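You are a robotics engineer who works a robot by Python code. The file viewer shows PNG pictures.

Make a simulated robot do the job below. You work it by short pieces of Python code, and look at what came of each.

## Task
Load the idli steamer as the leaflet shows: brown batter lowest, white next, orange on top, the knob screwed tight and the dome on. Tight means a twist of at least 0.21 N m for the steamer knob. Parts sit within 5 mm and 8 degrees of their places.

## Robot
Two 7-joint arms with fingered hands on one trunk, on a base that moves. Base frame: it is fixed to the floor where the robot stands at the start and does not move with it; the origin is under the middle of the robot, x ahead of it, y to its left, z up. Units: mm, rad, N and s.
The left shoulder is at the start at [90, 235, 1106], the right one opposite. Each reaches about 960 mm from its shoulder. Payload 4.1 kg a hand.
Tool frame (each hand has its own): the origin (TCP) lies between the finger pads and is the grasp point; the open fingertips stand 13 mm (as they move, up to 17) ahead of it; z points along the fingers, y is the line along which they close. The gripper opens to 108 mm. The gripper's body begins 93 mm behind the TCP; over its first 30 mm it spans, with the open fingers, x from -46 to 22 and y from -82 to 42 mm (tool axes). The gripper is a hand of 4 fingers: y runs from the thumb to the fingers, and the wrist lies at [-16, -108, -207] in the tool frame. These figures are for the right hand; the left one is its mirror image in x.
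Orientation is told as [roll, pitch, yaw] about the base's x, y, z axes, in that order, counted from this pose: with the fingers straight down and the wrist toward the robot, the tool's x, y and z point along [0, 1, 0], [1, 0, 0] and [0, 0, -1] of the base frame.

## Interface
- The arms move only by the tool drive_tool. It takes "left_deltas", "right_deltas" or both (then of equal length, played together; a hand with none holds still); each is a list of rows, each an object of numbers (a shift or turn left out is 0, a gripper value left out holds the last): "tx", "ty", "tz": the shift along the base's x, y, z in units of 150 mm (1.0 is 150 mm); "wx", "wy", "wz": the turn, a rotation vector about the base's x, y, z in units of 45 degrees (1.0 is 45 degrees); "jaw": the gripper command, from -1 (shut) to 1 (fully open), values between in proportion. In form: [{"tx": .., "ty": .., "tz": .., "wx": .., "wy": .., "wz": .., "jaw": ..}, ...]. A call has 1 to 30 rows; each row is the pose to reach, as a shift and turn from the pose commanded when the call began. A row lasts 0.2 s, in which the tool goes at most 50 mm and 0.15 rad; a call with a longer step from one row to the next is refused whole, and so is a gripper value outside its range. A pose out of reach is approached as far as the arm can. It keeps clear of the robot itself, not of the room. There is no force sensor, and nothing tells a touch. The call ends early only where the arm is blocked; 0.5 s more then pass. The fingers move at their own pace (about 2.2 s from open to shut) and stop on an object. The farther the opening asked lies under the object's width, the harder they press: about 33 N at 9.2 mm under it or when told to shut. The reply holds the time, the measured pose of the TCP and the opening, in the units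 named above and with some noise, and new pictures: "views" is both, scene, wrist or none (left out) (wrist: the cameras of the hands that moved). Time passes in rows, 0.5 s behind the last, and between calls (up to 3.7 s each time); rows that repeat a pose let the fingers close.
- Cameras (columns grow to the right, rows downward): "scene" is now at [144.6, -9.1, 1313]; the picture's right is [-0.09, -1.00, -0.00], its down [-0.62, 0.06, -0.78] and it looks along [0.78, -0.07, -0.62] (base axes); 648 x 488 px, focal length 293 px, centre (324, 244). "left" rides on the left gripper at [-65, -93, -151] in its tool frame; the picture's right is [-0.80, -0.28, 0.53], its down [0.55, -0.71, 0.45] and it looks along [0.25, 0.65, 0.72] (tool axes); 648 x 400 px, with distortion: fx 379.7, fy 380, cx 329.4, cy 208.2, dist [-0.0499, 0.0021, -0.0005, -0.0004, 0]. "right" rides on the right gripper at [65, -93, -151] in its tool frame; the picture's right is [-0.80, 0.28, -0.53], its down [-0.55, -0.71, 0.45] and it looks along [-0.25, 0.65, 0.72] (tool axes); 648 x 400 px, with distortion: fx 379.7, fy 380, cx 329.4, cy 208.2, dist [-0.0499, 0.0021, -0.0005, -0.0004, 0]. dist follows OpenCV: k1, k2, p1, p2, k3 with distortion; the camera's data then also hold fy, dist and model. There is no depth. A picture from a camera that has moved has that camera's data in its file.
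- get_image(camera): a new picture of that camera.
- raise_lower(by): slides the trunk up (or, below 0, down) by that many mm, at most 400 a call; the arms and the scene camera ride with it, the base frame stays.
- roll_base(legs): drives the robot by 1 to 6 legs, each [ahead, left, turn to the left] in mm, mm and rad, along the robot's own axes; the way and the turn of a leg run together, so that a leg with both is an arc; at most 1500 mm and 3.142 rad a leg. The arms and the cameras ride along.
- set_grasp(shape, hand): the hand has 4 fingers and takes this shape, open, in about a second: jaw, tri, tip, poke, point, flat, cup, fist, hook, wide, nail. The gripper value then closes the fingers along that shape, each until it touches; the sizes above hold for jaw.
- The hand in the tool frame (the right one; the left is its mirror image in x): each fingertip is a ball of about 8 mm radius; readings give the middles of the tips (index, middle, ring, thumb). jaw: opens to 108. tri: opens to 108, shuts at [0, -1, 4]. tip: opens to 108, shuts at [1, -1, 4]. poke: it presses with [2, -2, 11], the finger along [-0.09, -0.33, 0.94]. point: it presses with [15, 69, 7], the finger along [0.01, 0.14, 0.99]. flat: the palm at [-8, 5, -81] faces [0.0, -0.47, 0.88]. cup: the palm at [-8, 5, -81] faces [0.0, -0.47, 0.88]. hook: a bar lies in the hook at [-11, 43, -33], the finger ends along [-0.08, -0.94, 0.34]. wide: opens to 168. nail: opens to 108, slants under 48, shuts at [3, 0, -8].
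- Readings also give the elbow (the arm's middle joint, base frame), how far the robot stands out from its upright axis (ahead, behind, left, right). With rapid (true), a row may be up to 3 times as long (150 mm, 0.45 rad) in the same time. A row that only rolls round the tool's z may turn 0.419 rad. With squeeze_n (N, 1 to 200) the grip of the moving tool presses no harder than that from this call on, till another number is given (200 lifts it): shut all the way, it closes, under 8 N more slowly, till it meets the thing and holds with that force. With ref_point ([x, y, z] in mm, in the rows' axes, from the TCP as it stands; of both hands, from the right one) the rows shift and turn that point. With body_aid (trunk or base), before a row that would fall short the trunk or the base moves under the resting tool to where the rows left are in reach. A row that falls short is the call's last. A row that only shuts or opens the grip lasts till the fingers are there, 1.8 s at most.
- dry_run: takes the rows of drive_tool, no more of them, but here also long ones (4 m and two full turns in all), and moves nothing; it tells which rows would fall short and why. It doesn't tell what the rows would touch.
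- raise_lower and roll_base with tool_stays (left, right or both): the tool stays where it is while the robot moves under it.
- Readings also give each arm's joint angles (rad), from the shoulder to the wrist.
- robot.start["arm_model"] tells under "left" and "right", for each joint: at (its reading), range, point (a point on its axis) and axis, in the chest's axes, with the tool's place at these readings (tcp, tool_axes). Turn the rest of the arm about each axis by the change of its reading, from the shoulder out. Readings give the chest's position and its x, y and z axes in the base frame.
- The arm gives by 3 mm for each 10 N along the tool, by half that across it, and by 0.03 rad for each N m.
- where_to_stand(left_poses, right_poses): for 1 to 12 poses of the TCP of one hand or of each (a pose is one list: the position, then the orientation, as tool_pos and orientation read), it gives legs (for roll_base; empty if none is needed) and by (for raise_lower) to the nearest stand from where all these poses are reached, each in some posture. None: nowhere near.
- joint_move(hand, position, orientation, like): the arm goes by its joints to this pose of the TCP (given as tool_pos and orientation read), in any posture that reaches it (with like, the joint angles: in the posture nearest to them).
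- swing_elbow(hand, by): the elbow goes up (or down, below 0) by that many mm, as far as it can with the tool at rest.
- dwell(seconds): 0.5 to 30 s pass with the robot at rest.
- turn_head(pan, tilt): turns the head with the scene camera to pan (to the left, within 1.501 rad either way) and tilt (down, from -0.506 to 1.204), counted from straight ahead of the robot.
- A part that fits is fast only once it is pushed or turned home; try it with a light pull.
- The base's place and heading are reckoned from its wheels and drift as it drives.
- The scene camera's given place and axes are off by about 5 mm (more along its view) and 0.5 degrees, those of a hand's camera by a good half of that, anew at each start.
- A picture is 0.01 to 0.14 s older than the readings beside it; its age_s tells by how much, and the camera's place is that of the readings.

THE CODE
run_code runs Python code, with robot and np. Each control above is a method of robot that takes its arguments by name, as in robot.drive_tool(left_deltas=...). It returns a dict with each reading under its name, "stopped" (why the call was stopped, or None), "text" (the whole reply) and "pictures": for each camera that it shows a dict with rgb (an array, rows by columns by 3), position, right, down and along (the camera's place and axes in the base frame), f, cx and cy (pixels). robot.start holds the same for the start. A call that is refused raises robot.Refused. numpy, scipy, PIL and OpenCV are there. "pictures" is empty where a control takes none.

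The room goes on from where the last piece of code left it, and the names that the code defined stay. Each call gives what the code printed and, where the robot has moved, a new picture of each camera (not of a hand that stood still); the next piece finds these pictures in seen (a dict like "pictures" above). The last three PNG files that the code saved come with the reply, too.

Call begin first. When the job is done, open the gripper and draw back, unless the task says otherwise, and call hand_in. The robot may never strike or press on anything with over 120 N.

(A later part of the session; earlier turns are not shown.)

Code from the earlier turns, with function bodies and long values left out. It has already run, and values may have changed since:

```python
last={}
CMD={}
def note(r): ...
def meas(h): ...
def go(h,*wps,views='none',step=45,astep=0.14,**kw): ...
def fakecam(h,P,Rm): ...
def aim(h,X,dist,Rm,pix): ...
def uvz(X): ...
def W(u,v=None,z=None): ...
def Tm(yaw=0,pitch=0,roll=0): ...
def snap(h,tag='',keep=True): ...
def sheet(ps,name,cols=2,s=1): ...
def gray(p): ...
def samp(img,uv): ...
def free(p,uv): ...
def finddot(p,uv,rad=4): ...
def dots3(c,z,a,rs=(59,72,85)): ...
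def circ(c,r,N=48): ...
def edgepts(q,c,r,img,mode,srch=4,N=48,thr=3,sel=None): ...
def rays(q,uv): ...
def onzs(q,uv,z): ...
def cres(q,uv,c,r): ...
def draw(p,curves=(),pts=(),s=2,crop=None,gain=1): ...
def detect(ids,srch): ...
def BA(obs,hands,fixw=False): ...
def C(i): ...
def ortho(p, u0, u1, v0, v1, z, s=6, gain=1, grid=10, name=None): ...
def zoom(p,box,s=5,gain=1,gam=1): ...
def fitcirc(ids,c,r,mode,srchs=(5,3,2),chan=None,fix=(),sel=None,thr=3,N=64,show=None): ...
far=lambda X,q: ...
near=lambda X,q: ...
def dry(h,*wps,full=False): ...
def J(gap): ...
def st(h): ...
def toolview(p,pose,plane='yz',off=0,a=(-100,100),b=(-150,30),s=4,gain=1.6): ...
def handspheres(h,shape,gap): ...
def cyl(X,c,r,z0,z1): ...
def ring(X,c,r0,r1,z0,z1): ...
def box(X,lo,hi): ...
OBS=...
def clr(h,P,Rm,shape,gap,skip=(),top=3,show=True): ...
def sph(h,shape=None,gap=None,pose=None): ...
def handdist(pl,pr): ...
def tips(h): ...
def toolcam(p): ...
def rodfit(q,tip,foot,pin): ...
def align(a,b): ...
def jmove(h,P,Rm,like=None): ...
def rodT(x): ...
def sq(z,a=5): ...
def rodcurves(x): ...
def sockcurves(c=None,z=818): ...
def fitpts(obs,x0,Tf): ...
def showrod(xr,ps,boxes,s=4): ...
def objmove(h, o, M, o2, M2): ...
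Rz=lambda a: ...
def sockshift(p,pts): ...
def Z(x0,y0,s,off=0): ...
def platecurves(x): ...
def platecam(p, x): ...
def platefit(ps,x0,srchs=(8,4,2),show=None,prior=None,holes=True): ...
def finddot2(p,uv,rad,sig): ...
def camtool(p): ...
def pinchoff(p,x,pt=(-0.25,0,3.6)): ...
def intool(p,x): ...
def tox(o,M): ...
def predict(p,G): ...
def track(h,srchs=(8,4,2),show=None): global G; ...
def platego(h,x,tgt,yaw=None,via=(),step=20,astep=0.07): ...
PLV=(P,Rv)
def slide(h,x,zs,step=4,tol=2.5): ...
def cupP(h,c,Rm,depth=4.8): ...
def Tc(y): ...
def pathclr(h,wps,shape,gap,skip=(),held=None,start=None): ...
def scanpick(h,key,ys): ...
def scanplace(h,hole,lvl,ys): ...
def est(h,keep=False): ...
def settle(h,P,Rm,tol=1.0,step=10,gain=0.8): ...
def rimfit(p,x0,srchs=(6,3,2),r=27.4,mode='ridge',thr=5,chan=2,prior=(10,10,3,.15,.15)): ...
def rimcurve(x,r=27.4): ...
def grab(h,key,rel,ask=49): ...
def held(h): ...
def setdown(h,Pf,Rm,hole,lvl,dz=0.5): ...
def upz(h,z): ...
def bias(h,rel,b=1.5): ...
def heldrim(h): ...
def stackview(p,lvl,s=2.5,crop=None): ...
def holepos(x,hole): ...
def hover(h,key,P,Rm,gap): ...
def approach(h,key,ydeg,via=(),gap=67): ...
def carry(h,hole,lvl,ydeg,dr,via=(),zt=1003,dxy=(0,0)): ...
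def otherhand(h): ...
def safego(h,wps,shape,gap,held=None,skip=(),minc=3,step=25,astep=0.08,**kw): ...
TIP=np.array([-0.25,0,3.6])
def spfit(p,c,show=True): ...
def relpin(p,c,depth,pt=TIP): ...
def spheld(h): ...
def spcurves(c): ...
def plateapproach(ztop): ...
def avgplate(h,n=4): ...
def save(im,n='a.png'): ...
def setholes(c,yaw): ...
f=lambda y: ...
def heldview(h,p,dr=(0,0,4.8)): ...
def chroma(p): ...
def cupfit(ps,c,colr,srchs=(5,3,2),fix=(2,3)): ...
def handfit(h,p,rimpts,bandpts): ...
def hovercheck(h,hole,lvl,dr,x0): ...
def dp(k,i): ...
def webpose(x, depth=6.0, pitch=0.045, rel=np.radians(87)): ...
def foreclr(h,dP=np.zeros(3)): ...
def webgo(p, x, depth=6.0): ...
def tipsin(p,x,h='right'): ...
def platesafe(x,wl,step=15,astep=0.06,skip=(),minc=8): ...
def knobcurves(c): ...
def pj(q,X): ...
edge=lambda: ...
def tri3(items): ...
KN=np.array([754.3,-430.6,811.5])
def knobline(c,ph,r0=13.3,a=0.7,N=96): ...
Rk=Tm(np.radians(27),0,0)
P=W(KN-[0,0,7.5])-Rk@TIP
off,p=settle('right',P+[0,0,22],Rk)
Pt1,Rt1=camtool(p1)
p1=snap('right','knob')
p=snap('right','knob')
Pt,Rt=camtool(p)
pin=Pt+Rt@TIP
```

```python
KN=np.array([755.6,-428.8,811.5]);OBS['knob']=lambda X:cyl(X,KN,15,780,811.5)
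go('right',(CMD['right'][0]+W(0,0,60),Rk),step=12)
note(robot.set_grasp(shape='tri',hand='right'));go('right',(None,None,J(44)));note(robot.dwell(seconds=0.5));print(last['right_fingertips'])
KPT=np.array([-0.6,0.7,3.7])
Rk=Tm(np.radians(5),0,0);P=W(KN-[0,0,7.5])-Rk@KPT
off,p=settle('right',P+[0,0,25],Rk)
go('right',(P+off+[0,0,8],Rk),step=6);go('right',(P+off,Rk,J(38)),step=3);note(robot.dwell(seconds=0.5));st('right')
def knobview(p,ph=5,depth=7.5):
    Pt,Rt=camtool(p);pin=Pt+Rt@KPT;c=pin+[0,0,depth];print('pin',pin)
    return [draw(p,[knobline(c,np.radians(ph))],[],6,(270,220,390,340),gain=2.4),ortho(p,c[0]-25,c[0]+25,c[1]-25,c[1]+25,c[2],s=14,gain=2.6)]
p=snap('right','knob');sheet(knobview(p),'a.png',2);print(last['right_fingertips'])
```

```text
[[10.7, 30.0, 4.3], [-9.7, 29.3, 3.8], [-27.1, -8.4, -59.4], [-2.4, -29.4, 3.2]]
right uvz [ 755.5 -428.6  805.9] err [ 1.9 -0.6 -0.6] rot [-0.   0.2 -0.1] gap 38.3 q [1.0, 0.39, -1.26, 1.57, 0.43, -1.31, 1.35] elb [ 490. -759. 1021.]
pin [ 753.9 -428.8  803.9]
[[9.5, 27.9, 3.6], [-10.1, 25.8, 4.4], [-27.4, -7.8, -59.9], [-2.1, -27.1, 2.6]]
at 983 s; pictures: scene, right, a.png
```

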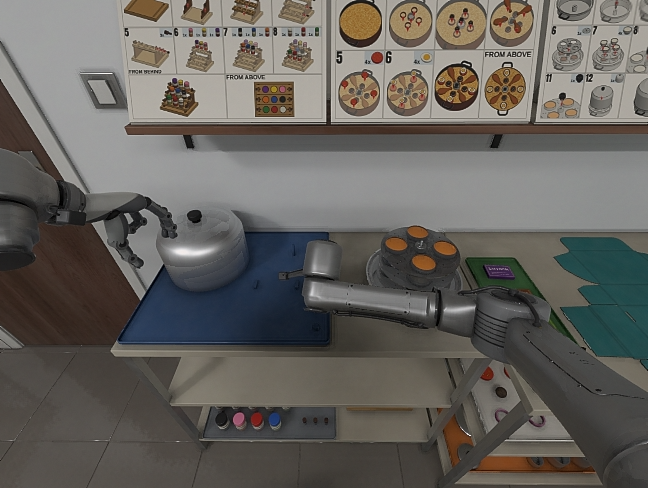

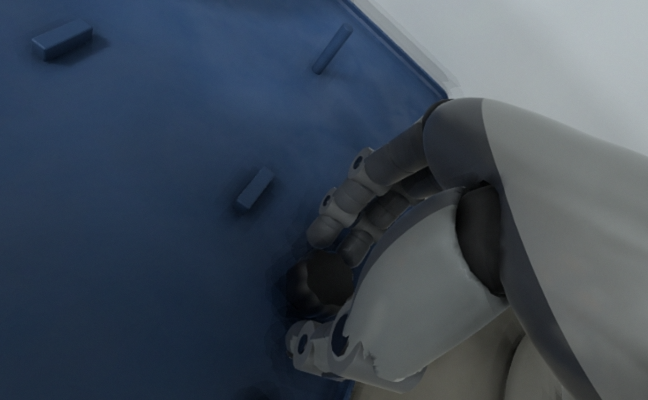

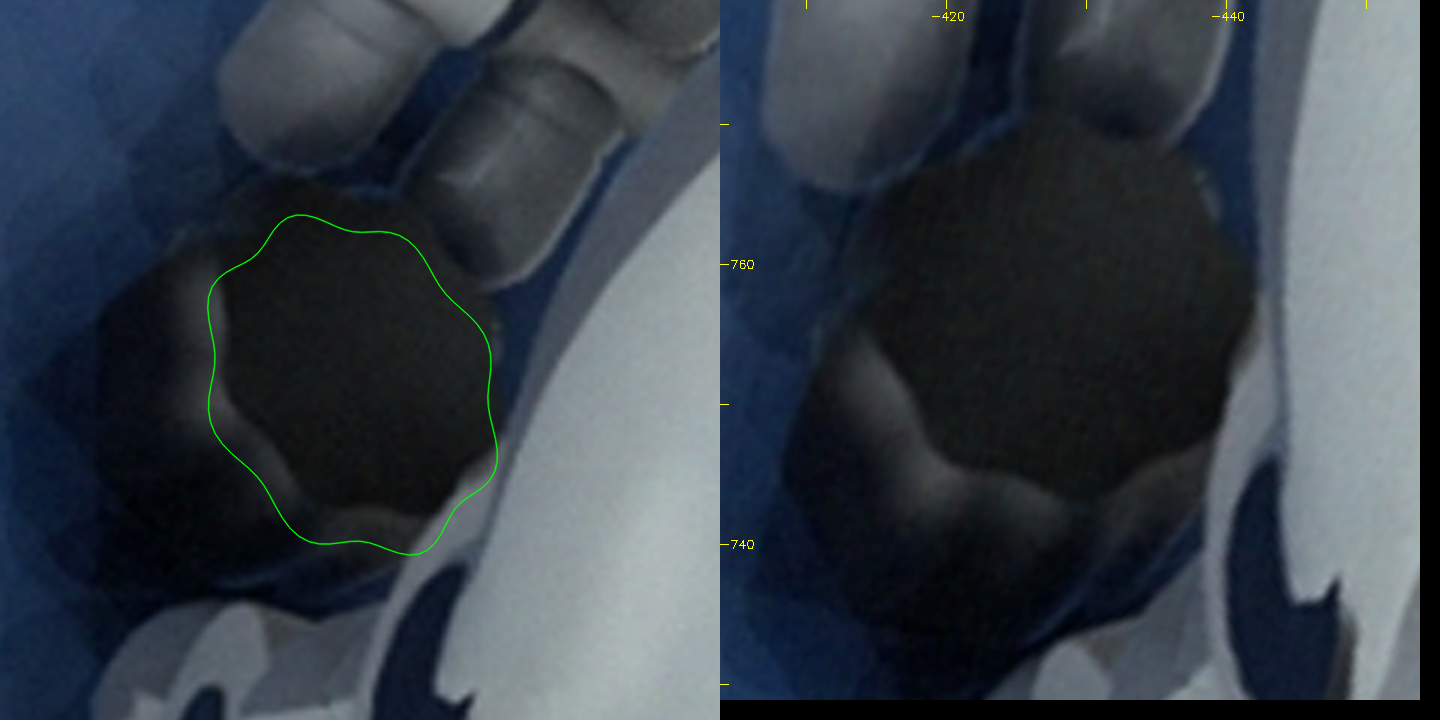

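```python
go('right',(CMD['right'][0]+W(2.2,0.5,0),Rk));go('right',(None,None,J(22)));note(robot.dwell(seconds=0.5));st('right');print(last['right_fingertips'])
p1=snap('right','knob');ims=[knobview(p1)[0]]
go('right',(CMD['right'][0]+W(0,0,10),Rk),step=3);print(last['right_fingertips'],last['right_finger_gap'])
for i in range(3):
    p=snap('right','knob');ims.append(knobview(p)[0]);note(robot.dwell(seconds=1.0));print(last['right_fingertips'],last['right_finger_gap'])
    if abs(last['right_fingertips'][0][0]-9.5)>5 or abs(last['right_fingertips'][1][0]+10)>5: break
p=snap('right','knob');ims+=knobview(p)
sheet(ims,'a.png',3,0.8)
```

```text
right uvz [ 757.1 -428.5  806.1] err [ 1.3 -0.9 -0.4] rot [-0.   0.2 -0.1] gap 26.3 q [1.0, 0.38, -1.25, 1.56, 0.43, -1.31, 1.34] elb [ 488. -756. 1017.]
[[9.6, 18.9, 3.9], [-10.1, 19.3, 3.9], [-27.4, -5.5, -68.9], [-0.5, -20.1, 2.9]]
pin [ 757.7 -427.7  803.1]
[[9.6, 18.9, 3.9], [-9.2, 20.7, 3.9], [-26.5, -6.3, -71.1], [-1.3, -20.9, 3.0]] 24.0
pin [ 757.7 -428.5  814.6]
[[9.6, 18.9, 3.9], [-10.5, 20.5, 4.0], [-26.5, -6.3, -71.1], [-1.3, -20.9, 3.0]] 24.8
pin [ 757.8 -428.3  814.6]
[[9.2, 19.2, 4.2], [-10.5, 20.5, 4.0], [-26.5, -6.3, -71.1], [-1.3, -20.9, 3.0]] 25.1
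pin [ 757.8 -428.4  814.6]
[[9.2, 19.2, 4.2], [-10.5, 20.5, 4.0], [-26.5, -6.3, -71.1], [-1.8, -20.8, 3.2]] 25.0
pin [ 757.8 -428.3  814.6]
at 990 s; pictures: scene, right, a.png
```

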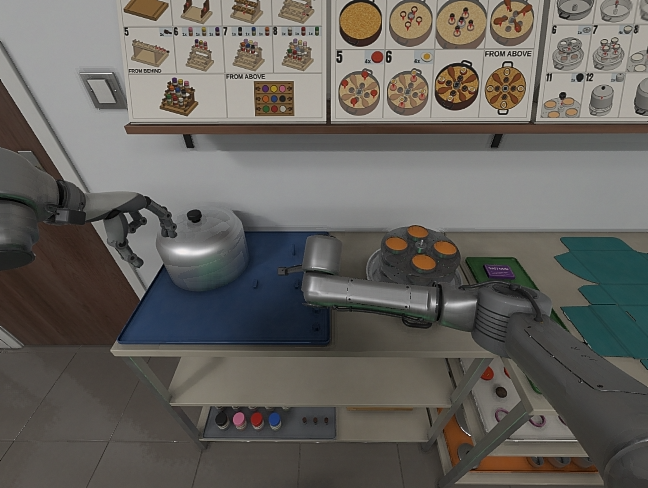

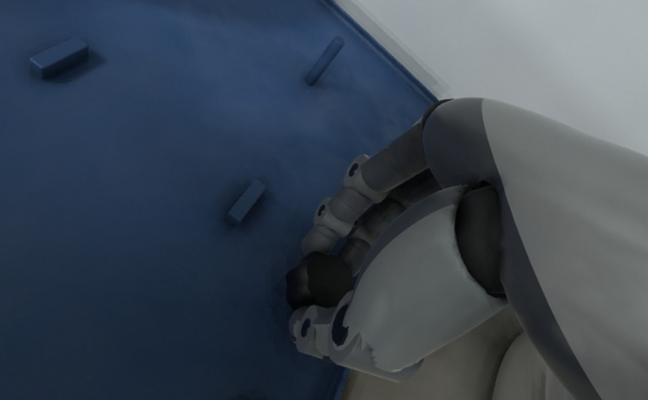

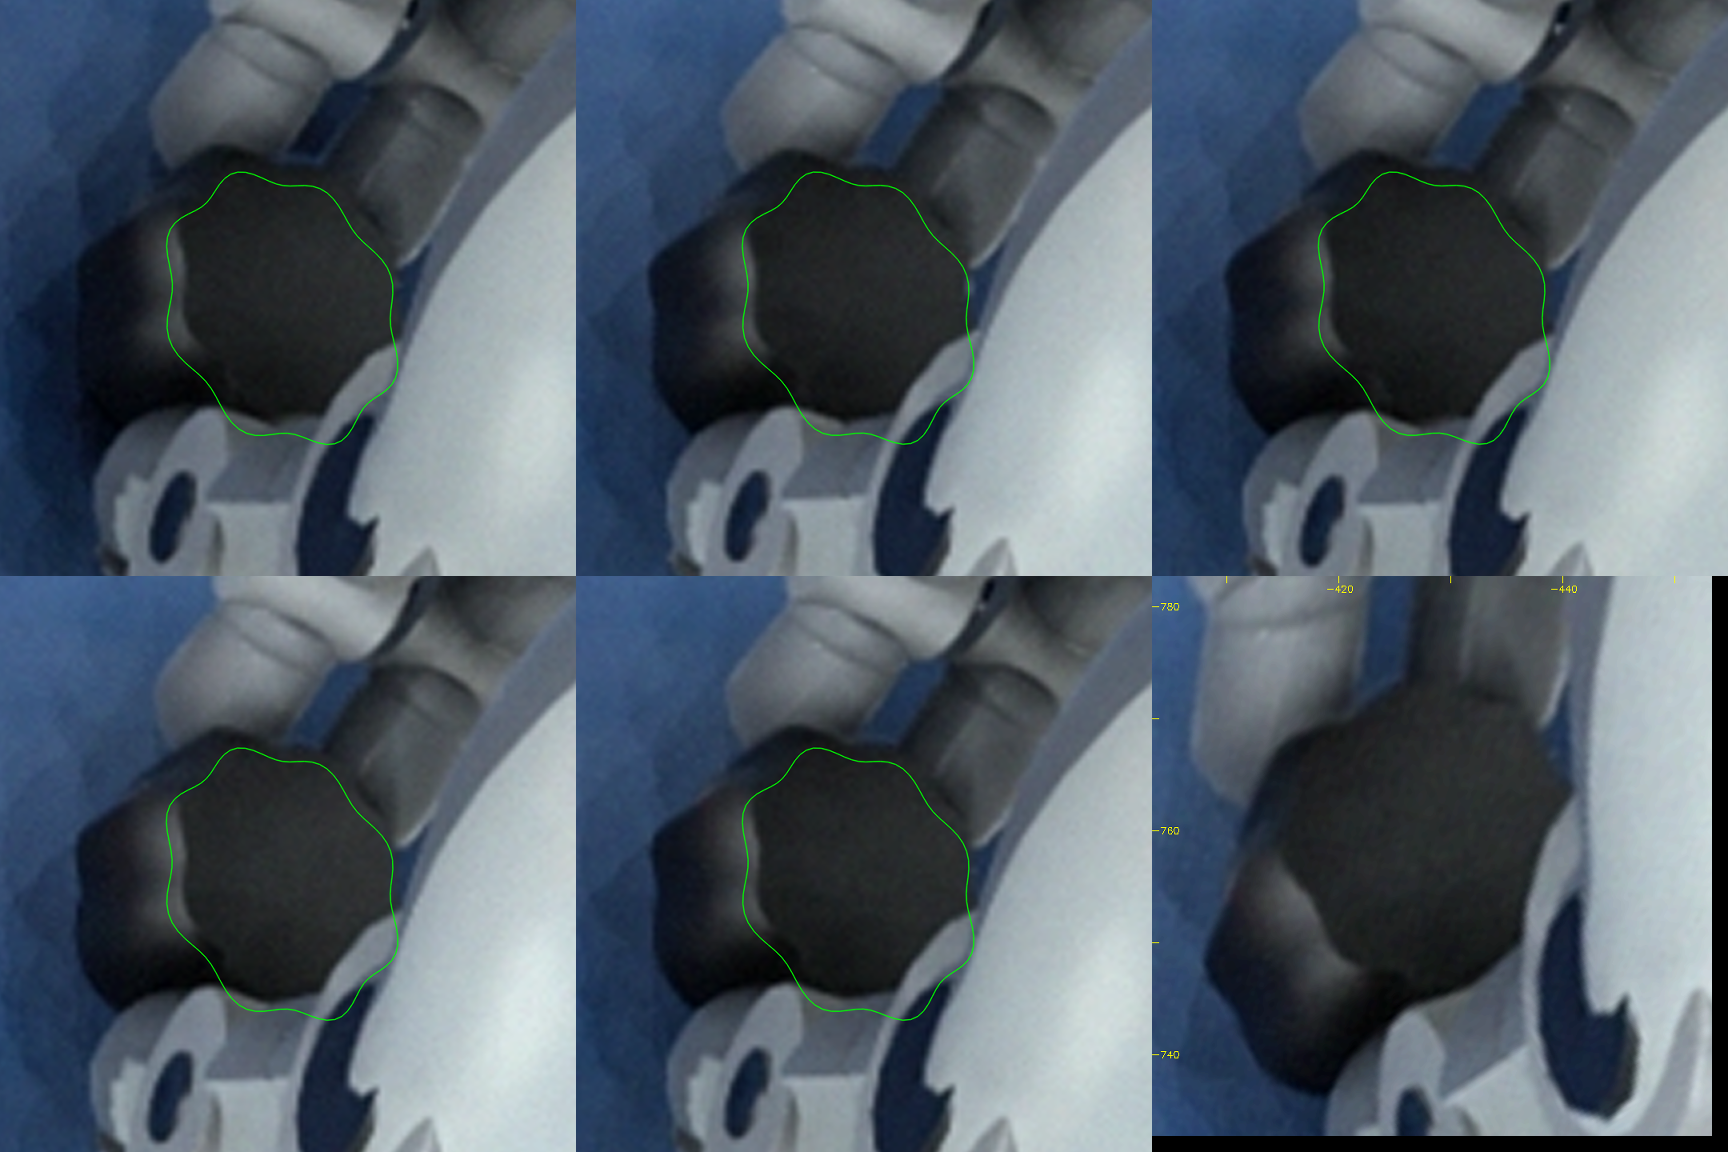

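```python
del OBS['knob']
go('right',(CMD['right'][0]+W(0,0,55),Rk),step=12)
Pt,Rt=camtool(snap('right','knob',keep=False));kc=Pt+Rt@KPT;print(kc,last['right_fingertips'])
for yw,pt in ((-0.9,-0.5),(-1.2,-0.6),(-0.7,-0.6),(-1.0,-0.75)):
    RL=Tm(yw,pt);PL=aim('left',W(kc),240,RL,(530,170));fc=fakecam('left',PL,RL)
    print(yw,pt,uvz(PL).round(),'cam',uvz(fc['position']).round(),'hd',round(handdist((PL,RL),CMD['right']),1),end=' ');clr('left',PL,RL,'tri',66);dry('left',(PL,RL))
```

```text
[ 755.9 -427.   868.3] [[9.2, 19.2, 4.2], [-10.5, 20.5, 4.0], [-26.5, -6.3, -71.1], [-1.8, -20.8, 3.2]]
-0.9 -0.5 [ 815. -317.  900.] cam [ 669. -238.  987.] hd 57.3 [('dome', 47.2), ('floor', 83.8), ('phub', 102.9)]
every row is in reach
-1.2 -0.6 [ 844. -336.  894.] cam [ 725. -210.  967.] hd 53.9 [('dome', 6.8), ('floor', 75.4), ('phub', 89.3)]
every row is in reach
-0.7 -0.6 [ 790. -305.  894.] cam [ 625. -252.  967.] hd 64.1 [('dome', 67.2), ('floor', 75.4), ('phub', 121.3)]
every row is in reach
-1.0 -0.75 [ 822. -318.  886.] cam [ 676. -210.  934.] hd 59.1 [('dome', -2.9), ('floor', 62.7), ('phub', 98.1)]
every row is in reach
at 991 s; pictures: scene, right
```

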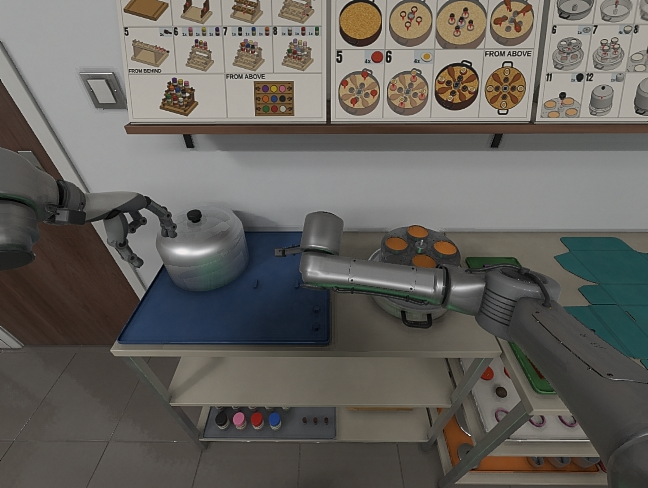

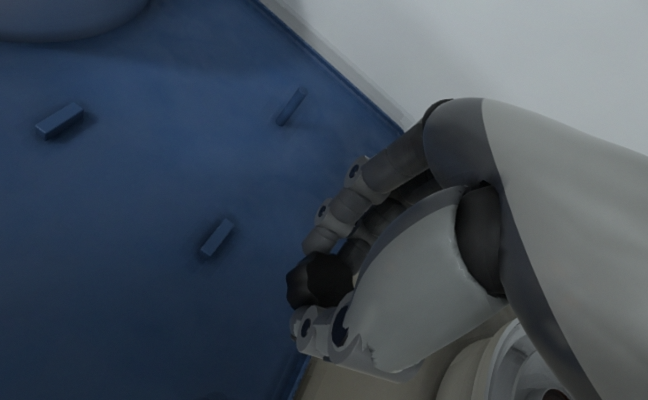

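```python
RL=Tm(-0.7,-0.6);PL=aim('left',W(kc),240,RL,(530,170))
safego('left',[(W(700,-220,1000),Tm(-0.5,-0.4)),(PL,RL)],'tri',66,minc=25);st('left')
pl=snap('left','knob');p=snap('right','knob');Pt,Rt=camtool(p);kt=Pt+Rt@KPT+[1.3,0.3,7.5];print(kt,last['right_fingertips'])
def kncurves(c,n=(0,0,1)):
    n=np.array(n,float);return [circ(c,13.5),circ(c-n*15,15),circ(c-n*25.5,9)]
uv=pj(pl,kt-[0,0,12])[0];b=(int(uv[0])-55,int(uv[1])-55,int(uv[0])+55,int(uv[1])+55)
sheet([draw(pl,kncurves(kt),[],7,b,gain=2),zoom(pl,b,7,2)],'a.png')
```

```text
path clr [('hand', 64.5), ('dome', 67.2), ('floor', 75.4)]
every row is in reach
left uvz [ 790.5 -306.9  894.6] err [ 0.9 -1.6  0.1] rot [-0.  -0.1 -0.2] gap 65.7 q [0.76, 0.99, -1.14, 1.66, -0.26, -0.12, 1.46] elb [ 387.   56. 1057.]
[ 757.2 -426.6  875.8] [[9.2, 19.2, 4.2], [-10.5, 20.5, 4.0], [-26.5, -6.3, -71.1], [-1.8, -20.8, 3.2]]
at 995 s; pictures: scene, left, a.png
```

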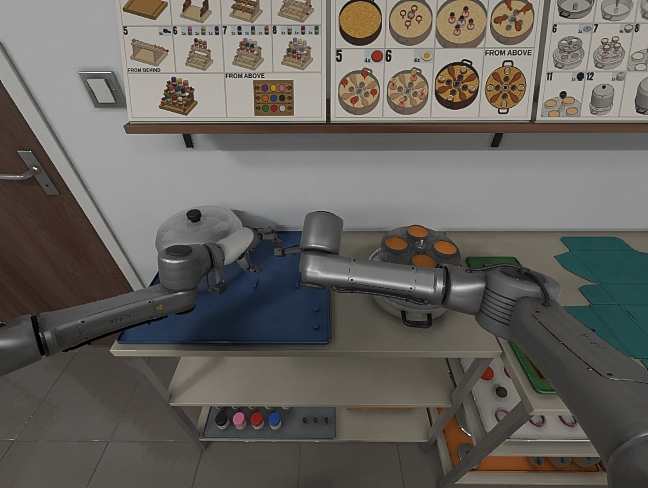

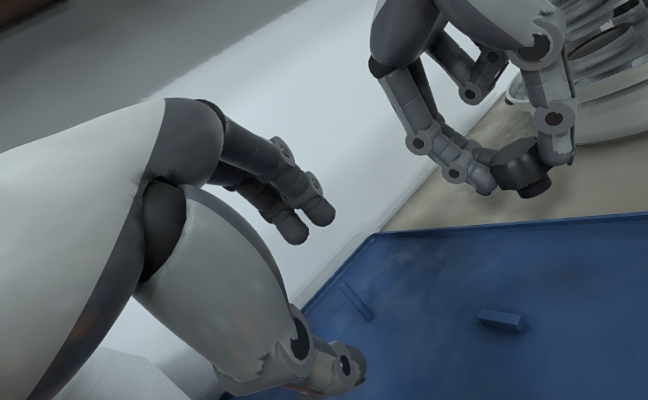

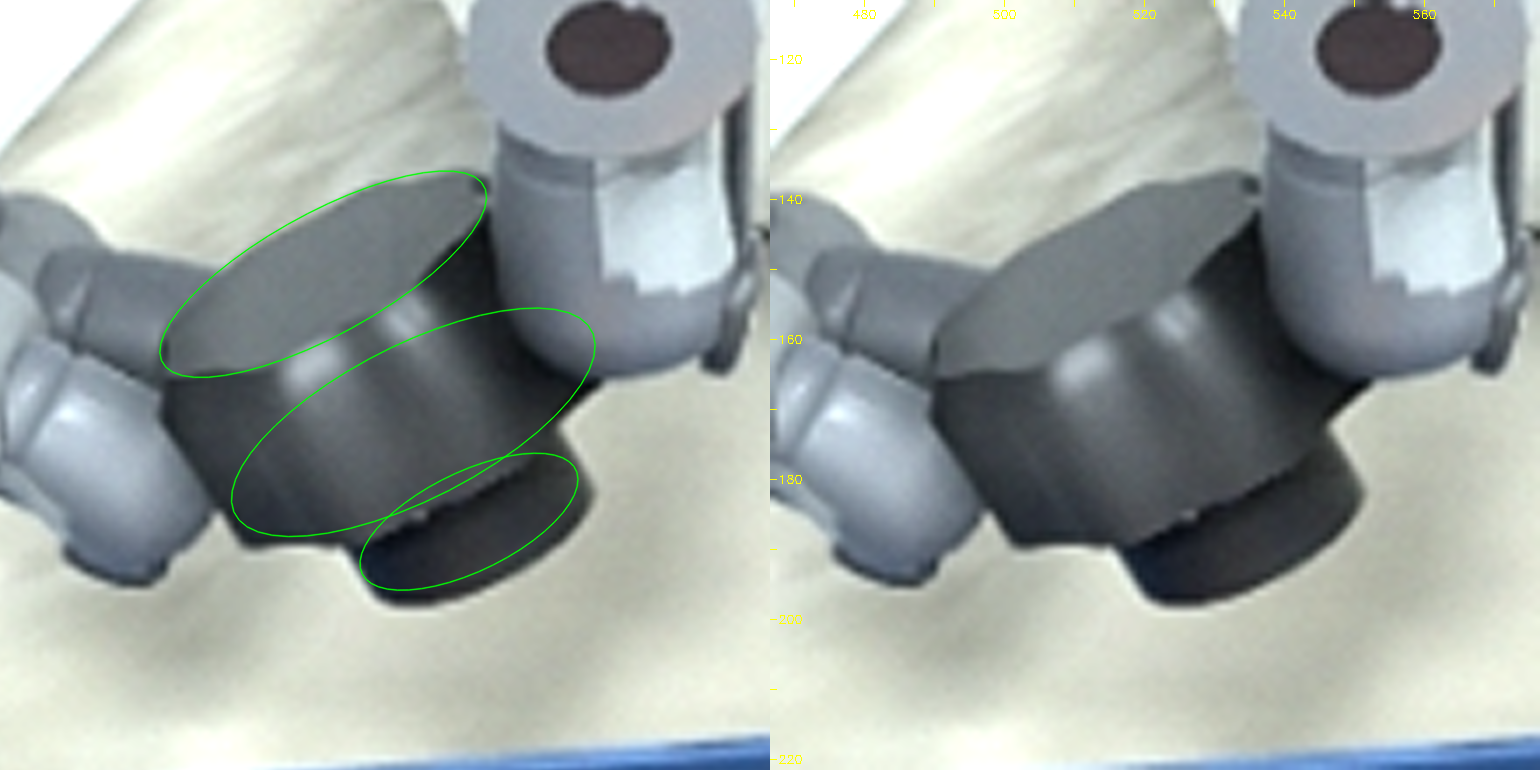

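```python
KT=Rt.T@(kt-Pt);print(KT)
def kpose(c,ydeg,kt_=None):
    Rm=Tm(np.radians(ydeg));return W(c)-Rm@(KT if kt_ is None else kt_),Rm
c0=uvz(CMD['right'][0]+CMD['right'][1]@KT)
safego('right',[kpose(c0+[0,-15,0],y) for y in (25,45,60,75)],'tri',24,minc=15,astep=0.1);st('right')
pl=snap('left','knob');p=snap('right','knob');Pt,Rt=camtool(p);kt=Pt+Rt@KT;print(kt,last['right_fingertips'])
def kncurves(c,n=(0,0,1)):
    n=np.array(n,float);return [circ(c,13.5),circ(c-n*16,15),circ(c-n*26.5,9)]
uv=pj(pl,kt-[0,0,12])[0];b=(int(uv[0])-55,int(uv[1])-55,int(uv[0])+55,int(uv[1])+55)
sheet([draw(pl,kncurves(kt),[],6,b,gain=2),zoom(pl,b,6,2),draw(p,[knobline(kt,np.radians(75))],[],5.5,(270,220,390,340),gain=2.4)],'a.png',3)
```

```text
[-0.4  2.  -3.8]
path clr [('hand', 55.0), ('floor', 73.5), ('p3', 86.4)]
every row is in reach
right uvz [ 757.8 -444.9  874. ] err [ 0.9 -0.3  2.5] rot [-0.   0.4 -0.2] gap 25.4 q [1.22, 0.6, -1.23, 1.52, 1.49, -0.86, -0.23] elb [ 516. -812. 1124.]
[ 758.7 -443.2  876.6] [[9.2, 19.2, 4.2], [-10.5, 20.5, 4.0], [-26.5, -6.3, -71.1], [-1.8, -20.8, 3.2]]
at 998 s; pictures: scene, right, a.png
```

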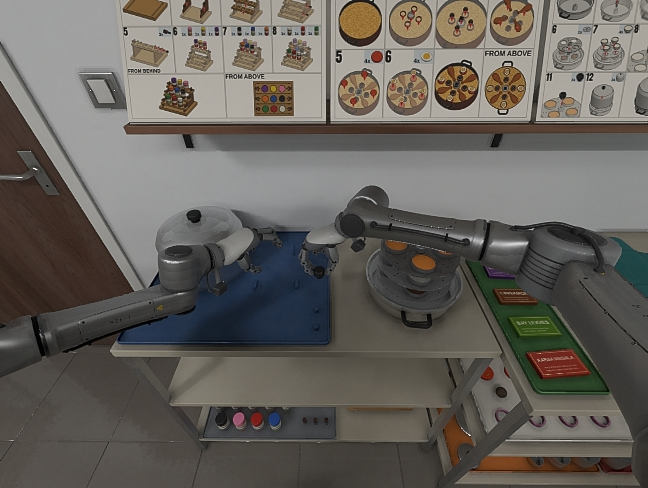

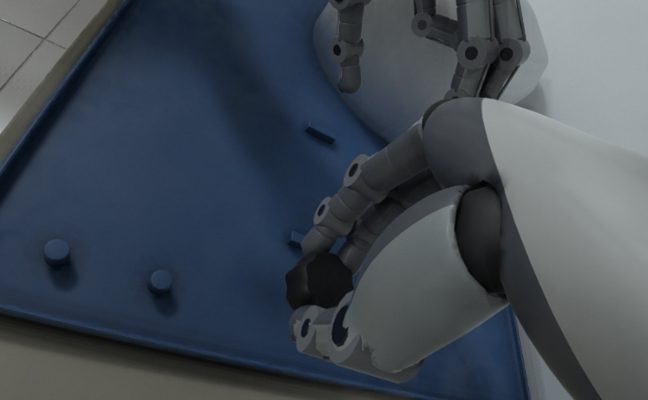

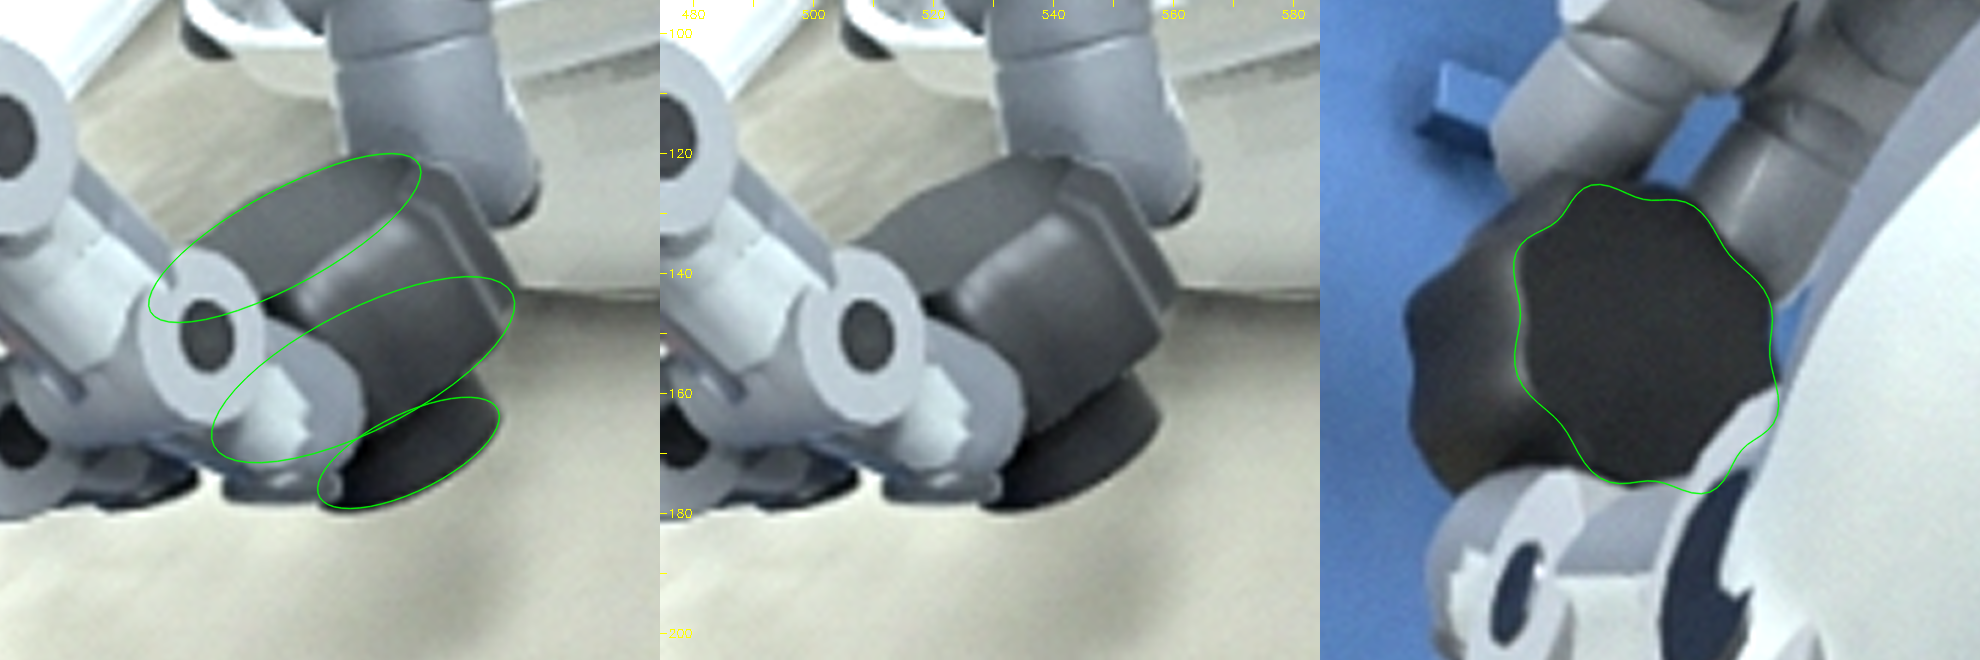

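```python
AX=np.array([775.8,-701.0])
for y in range(-90,101,15):
    P,Rm=kpose([*AX,992],y);P2,_=kpose([*AX,973.5],y)
    print(y,clr('right',P,Rm,'tri',24,skip=('rod','p3','s2'),top=1,show=False),clr('right',P2,Rm,'tri',44,skip=('rod','s2'),top=2,show=False),'hd PLV',round(handdist(PLV,(P2,Rm))))
dry('right',kpose([757,-445,1000],75),kpose([*AX,1000],75),*[kpose([*AX,980],y) for y in (85,45,0,-45,-75,-90)])
for yw,pt,ds,px in ((-0.9,-0.45,260,(540,150)),(-0.7,-0.5,260,(540,150)),(-1.1,-0.45,260,(540,150)),(-0.9,-0.5,300,(520,150))):
    RL=Tm(yw,pt);PL=aim('left',W(*AX,965),ds,RL,px);fc=fakecam('left',PL,RL)
    print(yw,pt,uvz(PL).round(),'cam',uvz(fc['position']).round(),'hd',[round(handdist((PL,RL),kpose([*AX,980],y))) for y in (80,40,0,-20,-40,-60)],end=' ');clr('left',PL,RL,'tri',66);dry('left',(PL,RL))
```

```text
-90 [('shelf', 27.042680971698175)] [('c2R', 15.142874817692157), ('c2L', 15.854081262873386)] hd PLV 35
-75 [('c2R', 35.18489772208858)] [('c2R', 15.028882329899222), ('p3', 16.905250473306584)] hd PLV 30
-60 [('c2R', 35.308845839716035)] [('c2R', 15.723667048160824), ('c2F', 16.80622747743017)] hd PLV 25
-45 [('c2F', 34.71184673967045)] [('c2F', 14.959161286170087), ('p3', 16.826669314157254)] hd PLV 36
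-30 [('c2F', 34.727015834447556)] [('c2F', 14.486794983501344), ('c2N', 16.0079628402257)] hd PLV 58
-15 [('c2F', 35.37977993879126)] [('c2F', 14.764115998813391), ('c2N', 15.723685819238082)] hd PLV 87
0 [('c2F', 35.683538271592)] [('c2F', 15.142970451057138), ('c2N', 15.872372618155214)] hd PLV 110
15 [('c2F', 35.17078729847679)] [('c2F', 15.013263878697131), ('p3', 16.15729796650978)] hd PLV 102
30 [('c2F', 35.27906027699338)] [('c2F', 15.674033238389345), ('p3', 15.946971115400242)] hd PLV 96
45 [('c2L', 34.83449582918769)] [('c2L', 15.064318512226084), ('p3', 15.74734900247476)] hd PLV 91
60 [('c2L', 34.847604514385786)] [('c2L', 14.55402959061854), ('p3', 15.572002185951554)] hd PLV 88
75 [('shelf', 24.882445566170432)] [('c2L', 14.850404599260909), ('p3', 15.432738719231043)] hd PLV 81
90 [('shelf', -3.981599827588063)] [('shelf', 0.93018916147998), ('c2L', 15.224692724796942)] hd PLV 78
every row is in reach
-0.9 -0.45 [ 836. -569. 1002.] cam [ 693. -493. 1098.] hd [63, 65, 79, 64, 37, 10] [('shelf', 69.2), ('p3', 77.4), ('c2L', 79.7)]
left hand would fall short: row 1 (row 1: the arm would meet the other arm; short by 38.0 mm and 0.035 rad; the last pose is in reach with the trunk moved by -50.0 mm; with body_aid the robot looks for a place from which the rows are in reach)
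-0.7 -0.5 [ 807. -558.  999.] cam [ 649. -510. 1087.] hd [60, 72, 81, 54, 24, 7] [('c2L', 74.0), ('p3', 74.6), ('shelf', 102.4)]
left hand would fall short: row 1 (row 1: the arm would meet the other arm; short by 65.0 mm and 0.017 rad; the last pose is in reach with the trunk moved by 100.0 mm; with body_aid the robot looks for a place from which the rows are in reach)
-1.1 -0.45 [ 861. -583. 1002.] cam [ 736. -481. 1098.] hd [66, 61, 75, 78, 58, 23] [('shelf', 21.8), ('p3', 77.5), ('c2L', 84.1)]
every row is in reach
-0.9 -0.5 [ 811. -536. 1012.] cam [ 665. -457. 1100.] hd [76, 88, 102, 76, 40, 19] [('shelf', 85.0), ('c2L', 91.7), ('p3', 96.2)]
left hand would fall short: row 1 (row 1: the arm would meet the other arm; short by 24.0 mm and 0.017 rad; the last pose is in reach with the trunk moved by -50.0 mm; with body_aid the robot looks for a place from which the rows are in reach)
at 998 s; pictures: scene
```

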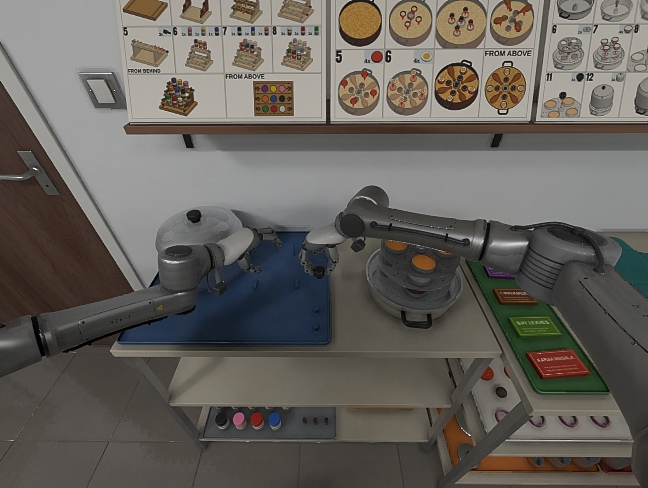

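```python
HK=np.array([[*(KT+[0,0,z]),r] for z,r in ((8,15),(17.5,9))])
safego('right',[kpose([745,-460,1005],68),kpose([*AX,1005],68),kpose([*AX,998],68)],'tri',24,held=HK,step=20,minc=4);st('right');print(last['right_fingertips'])
safego('left',[(W(700,-300,1020),Tm(-0.55,-0.35)),(W(700,-400,1060),Tm(-0.5,-0.2)),PLV],'tri',66,minc=25);st('left')
def knoblook(ph=None,name='a.png',tipz=963.5):
    pl=snap('left','knob');p=snap('right','knob');Pt,Rt=camtool(p);kt=Pt+Rt@KT;print('knob top (right cam pose)',kt,'by readings',uvz(meas('right')[0]+meas('right')[1]@KT),last['right_fingertips'],last['right_finger_gap'])
    uv=pj(pl,[*AX,968])[0];b=(int(uv[0])-45,int(uv[1])-50,int(uv[0])+45,int(uv[1])+45)
    sheet([draw(pl,kncurves(kt)+[circ([*AX,tipz],3),circ([*AX,946.8],14)],[],7,b,gain=2),zoom(pl,b,7,2),zoom(p,(270,220,390,340),5.5,2.4)],name,3);return pl,p,kt
pl,p,kt=knoblook()
```

```text
path clr [('rod', 7.5), ('p3', 25.0), ('c2L', 35.5)]
every row is in reach
right uvz [ 776.5 -703.7  994.5] err [ 1.9 -1.   0.3] rot [-0.1  0.1 -0.3] gap 25.4 q [1.19, 1.08, -1.01, 1.58, 1.83, -1.08, -0.52] elb [ 438. -960. 1201.]
[[9.2, 19.2, 4.2], [-10.5, 20.5, 4.0], [-26.5, -6.3, -71.1], [-1.1, -21.2, 3.6]]
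path clr [('dome', 73.4), ('shelf', 80.1), ('floor', 83.7)]
every row is in reach
left uvz [ 791.  -522.  1007.9] err [1.8 2.9 1.2] rot [-0.2 -0.3 -0. ] gap 65.7 q [1.51, 0.78, -1.71, 1.64, 0.59, -0.05, 1.16] elb [ 521.  -77. 1234.]
knob top (right cam pose) [ 778.  -702.3  998.4] by readings [ 777.1 -702.8  997.9] [[9.2, 19.2, 4.2], [-9.6, 20.1, 3.8], [-26.5, -6.3, -71.1], [-1.1, -21.2, 3.6]] 25.4
at 1009 s; pictures: scene, right, left, a.png
```

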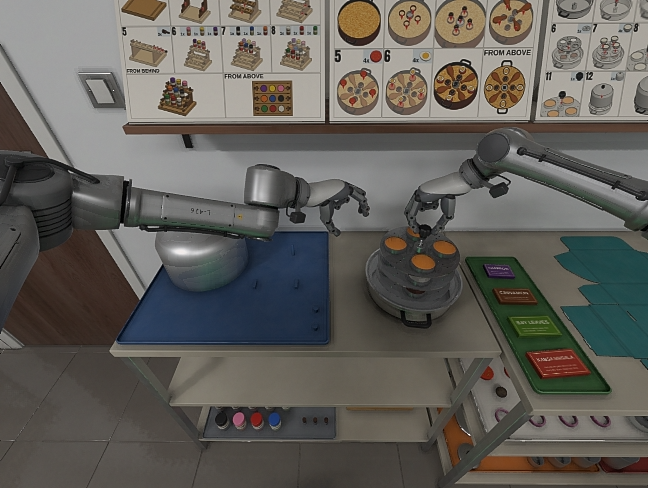

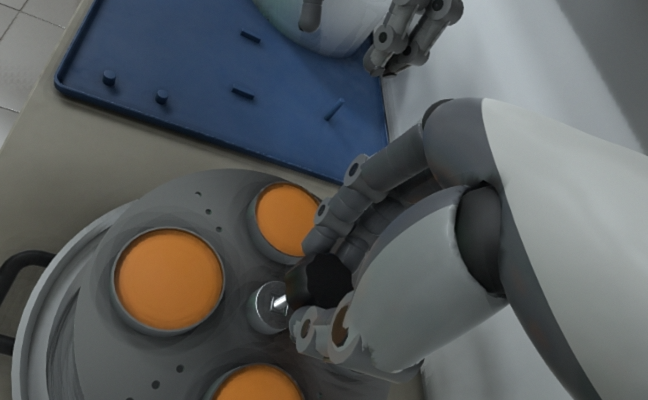

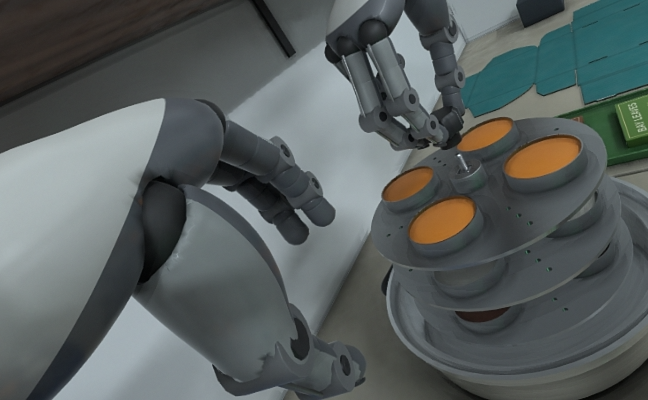

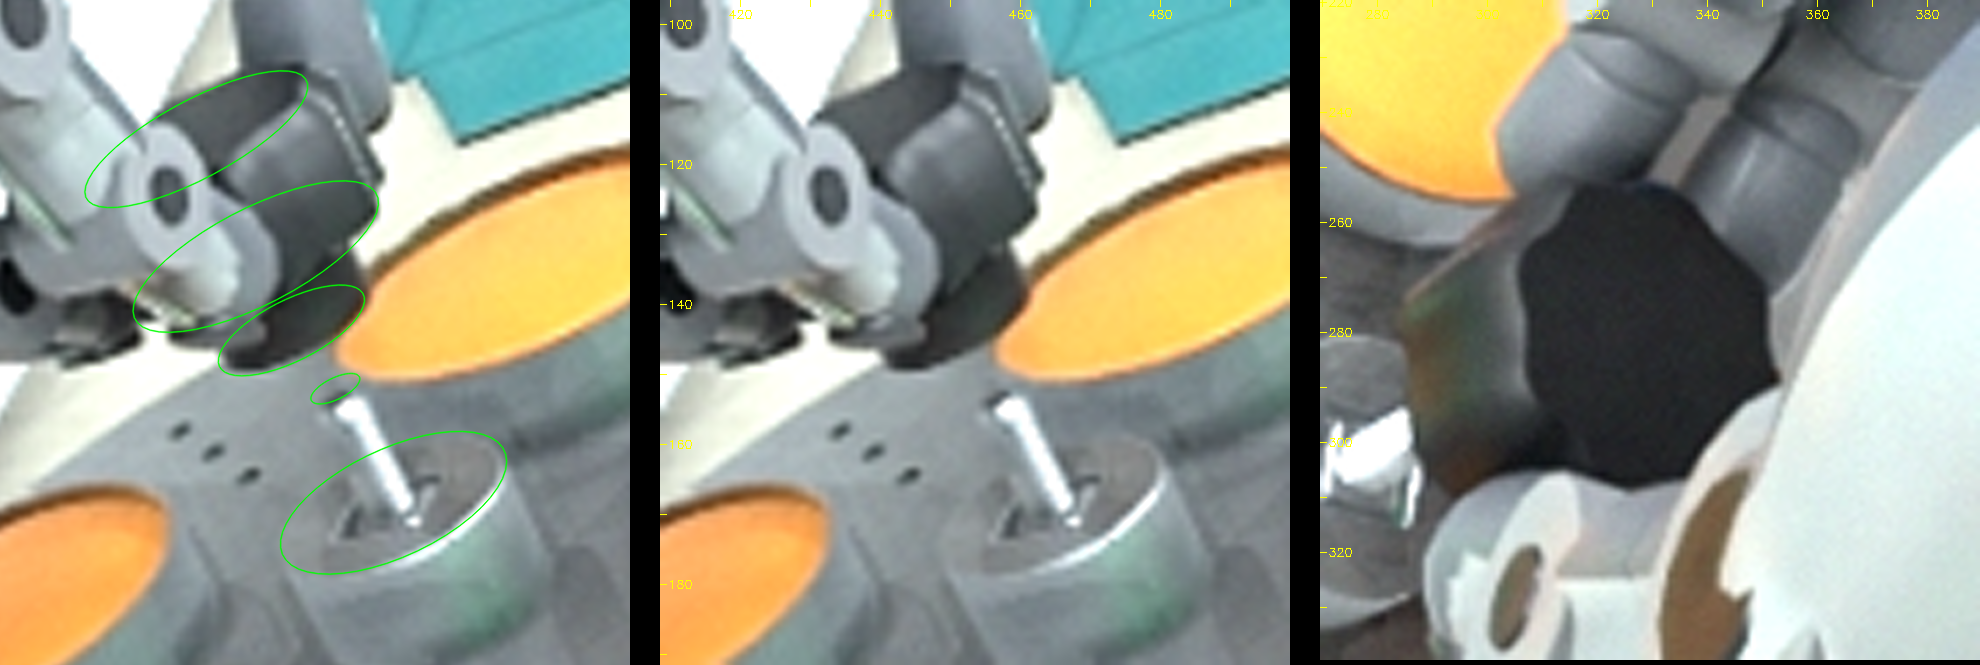

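```python
x3=np.array([776,-701,931.5,0,0,np.radians(-7.8)])
def hubfit(q):
    xx=platefit([q],x3,(5,3,2),holes=False,prior=np.array([5,5,1,.01,.01,.05]));return xx
xr=hubfit(p);xl=hubfit(pl)
def hubc(x,z=15): o,M=rodT(x);return o+M@[0,0,z]
print('right frame: knob-hub',kt-hubc(xr))
sheet([draw(p,[circ(hubc(xr),14),circ(hubc(xr,30.5),2.2),circ(kt-[0,0,26.5],9)],[],8,(230,255,320,345),gain=1.6),draw(pl,[circ(hubc(xl),14),circ(hubc(xl,30.5),2.2),circ([*hubc(xl)[:2],kt[2]-26.5],9),circ([*hubc(xl)[:2],kt[2]],13.5)],[],8,(410,95,500,185),gain=1.8)],'a.png')
```

```text
plate [ 775.7 -700.6  932.3] [-0.3  0.4 -8.1] dots [5] edges [14] res 0.14
plate [ 776.  -701.1  931.2] [ 0.1 -0.  -7.7] dots [12] edges [34] res 0.13
right frame: knob-hub [ 2.2 -1.7 51.2]
at 1009 s; pictures: a.png
```

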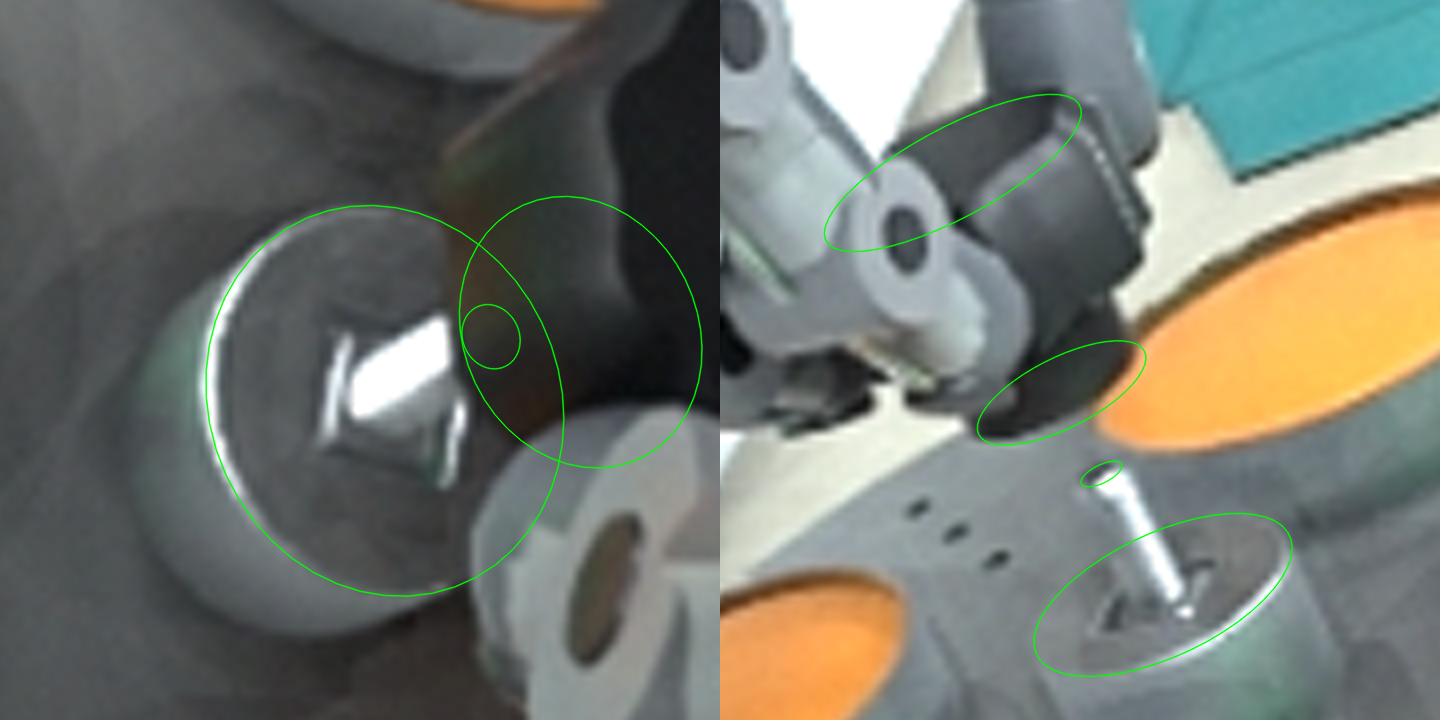

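```python
Pc,Rc=CMD['right'];go('right',(Pc+W(-2.0,1.6,-7),Rc),step=2.5)
def align(name='a.png'):
    pl=snap('left','knob');p=snap('right','knob');Pt,Rt=camtool(p);kt=Pt+Rt@KT
    xr=hubfit(p);xl=hubfit(pl);d=kt-hubc(xr);print('knob-hub',d,'cmd',uvz(CMD['right'][0]+CMD['right'][1]@KT),last['right_fingertips'],last['right_finger_gap'])
    hl=hubc(xl);zz=hl[2]+d[2]
    sheet([draw(pl,[circ(hl,14),circ([*hl[:2],zz-26.5],9),circ([*hl[:2],zz],13.5)],[],7,(410,100,500,190),gain=1.8),zoom(pl,(410,100,500,190),7,1.8),draw(p,[circ(hubc(xr),14),circ(kt,13.5)],[],5.2,(250,225,370,345),gain=2)],name,3)
    return d,p,pl
d,p,pl=align()
```

```text
plate [ 776.  -699.9  932.5] [-0.3  0.2 -8.2] dots [4] edges [14] res 0.12
plate [ 776.  -701.3  931.1] [ 0.1 -0.1 -7.7] dots [12] edges [32] res 0.14
knob-hub [ 0.2  0.9 43.8] cmd [ 773.8 -699.4  991. ] [[10.7, 19.3, 4.5], [-9.6, 20.1, 3.8], [-26.5, -6.3, -71.1], [-1.1, -21.2, 3.6]] 25.2
at 1011 s; pictures: scene, right, a.png
```

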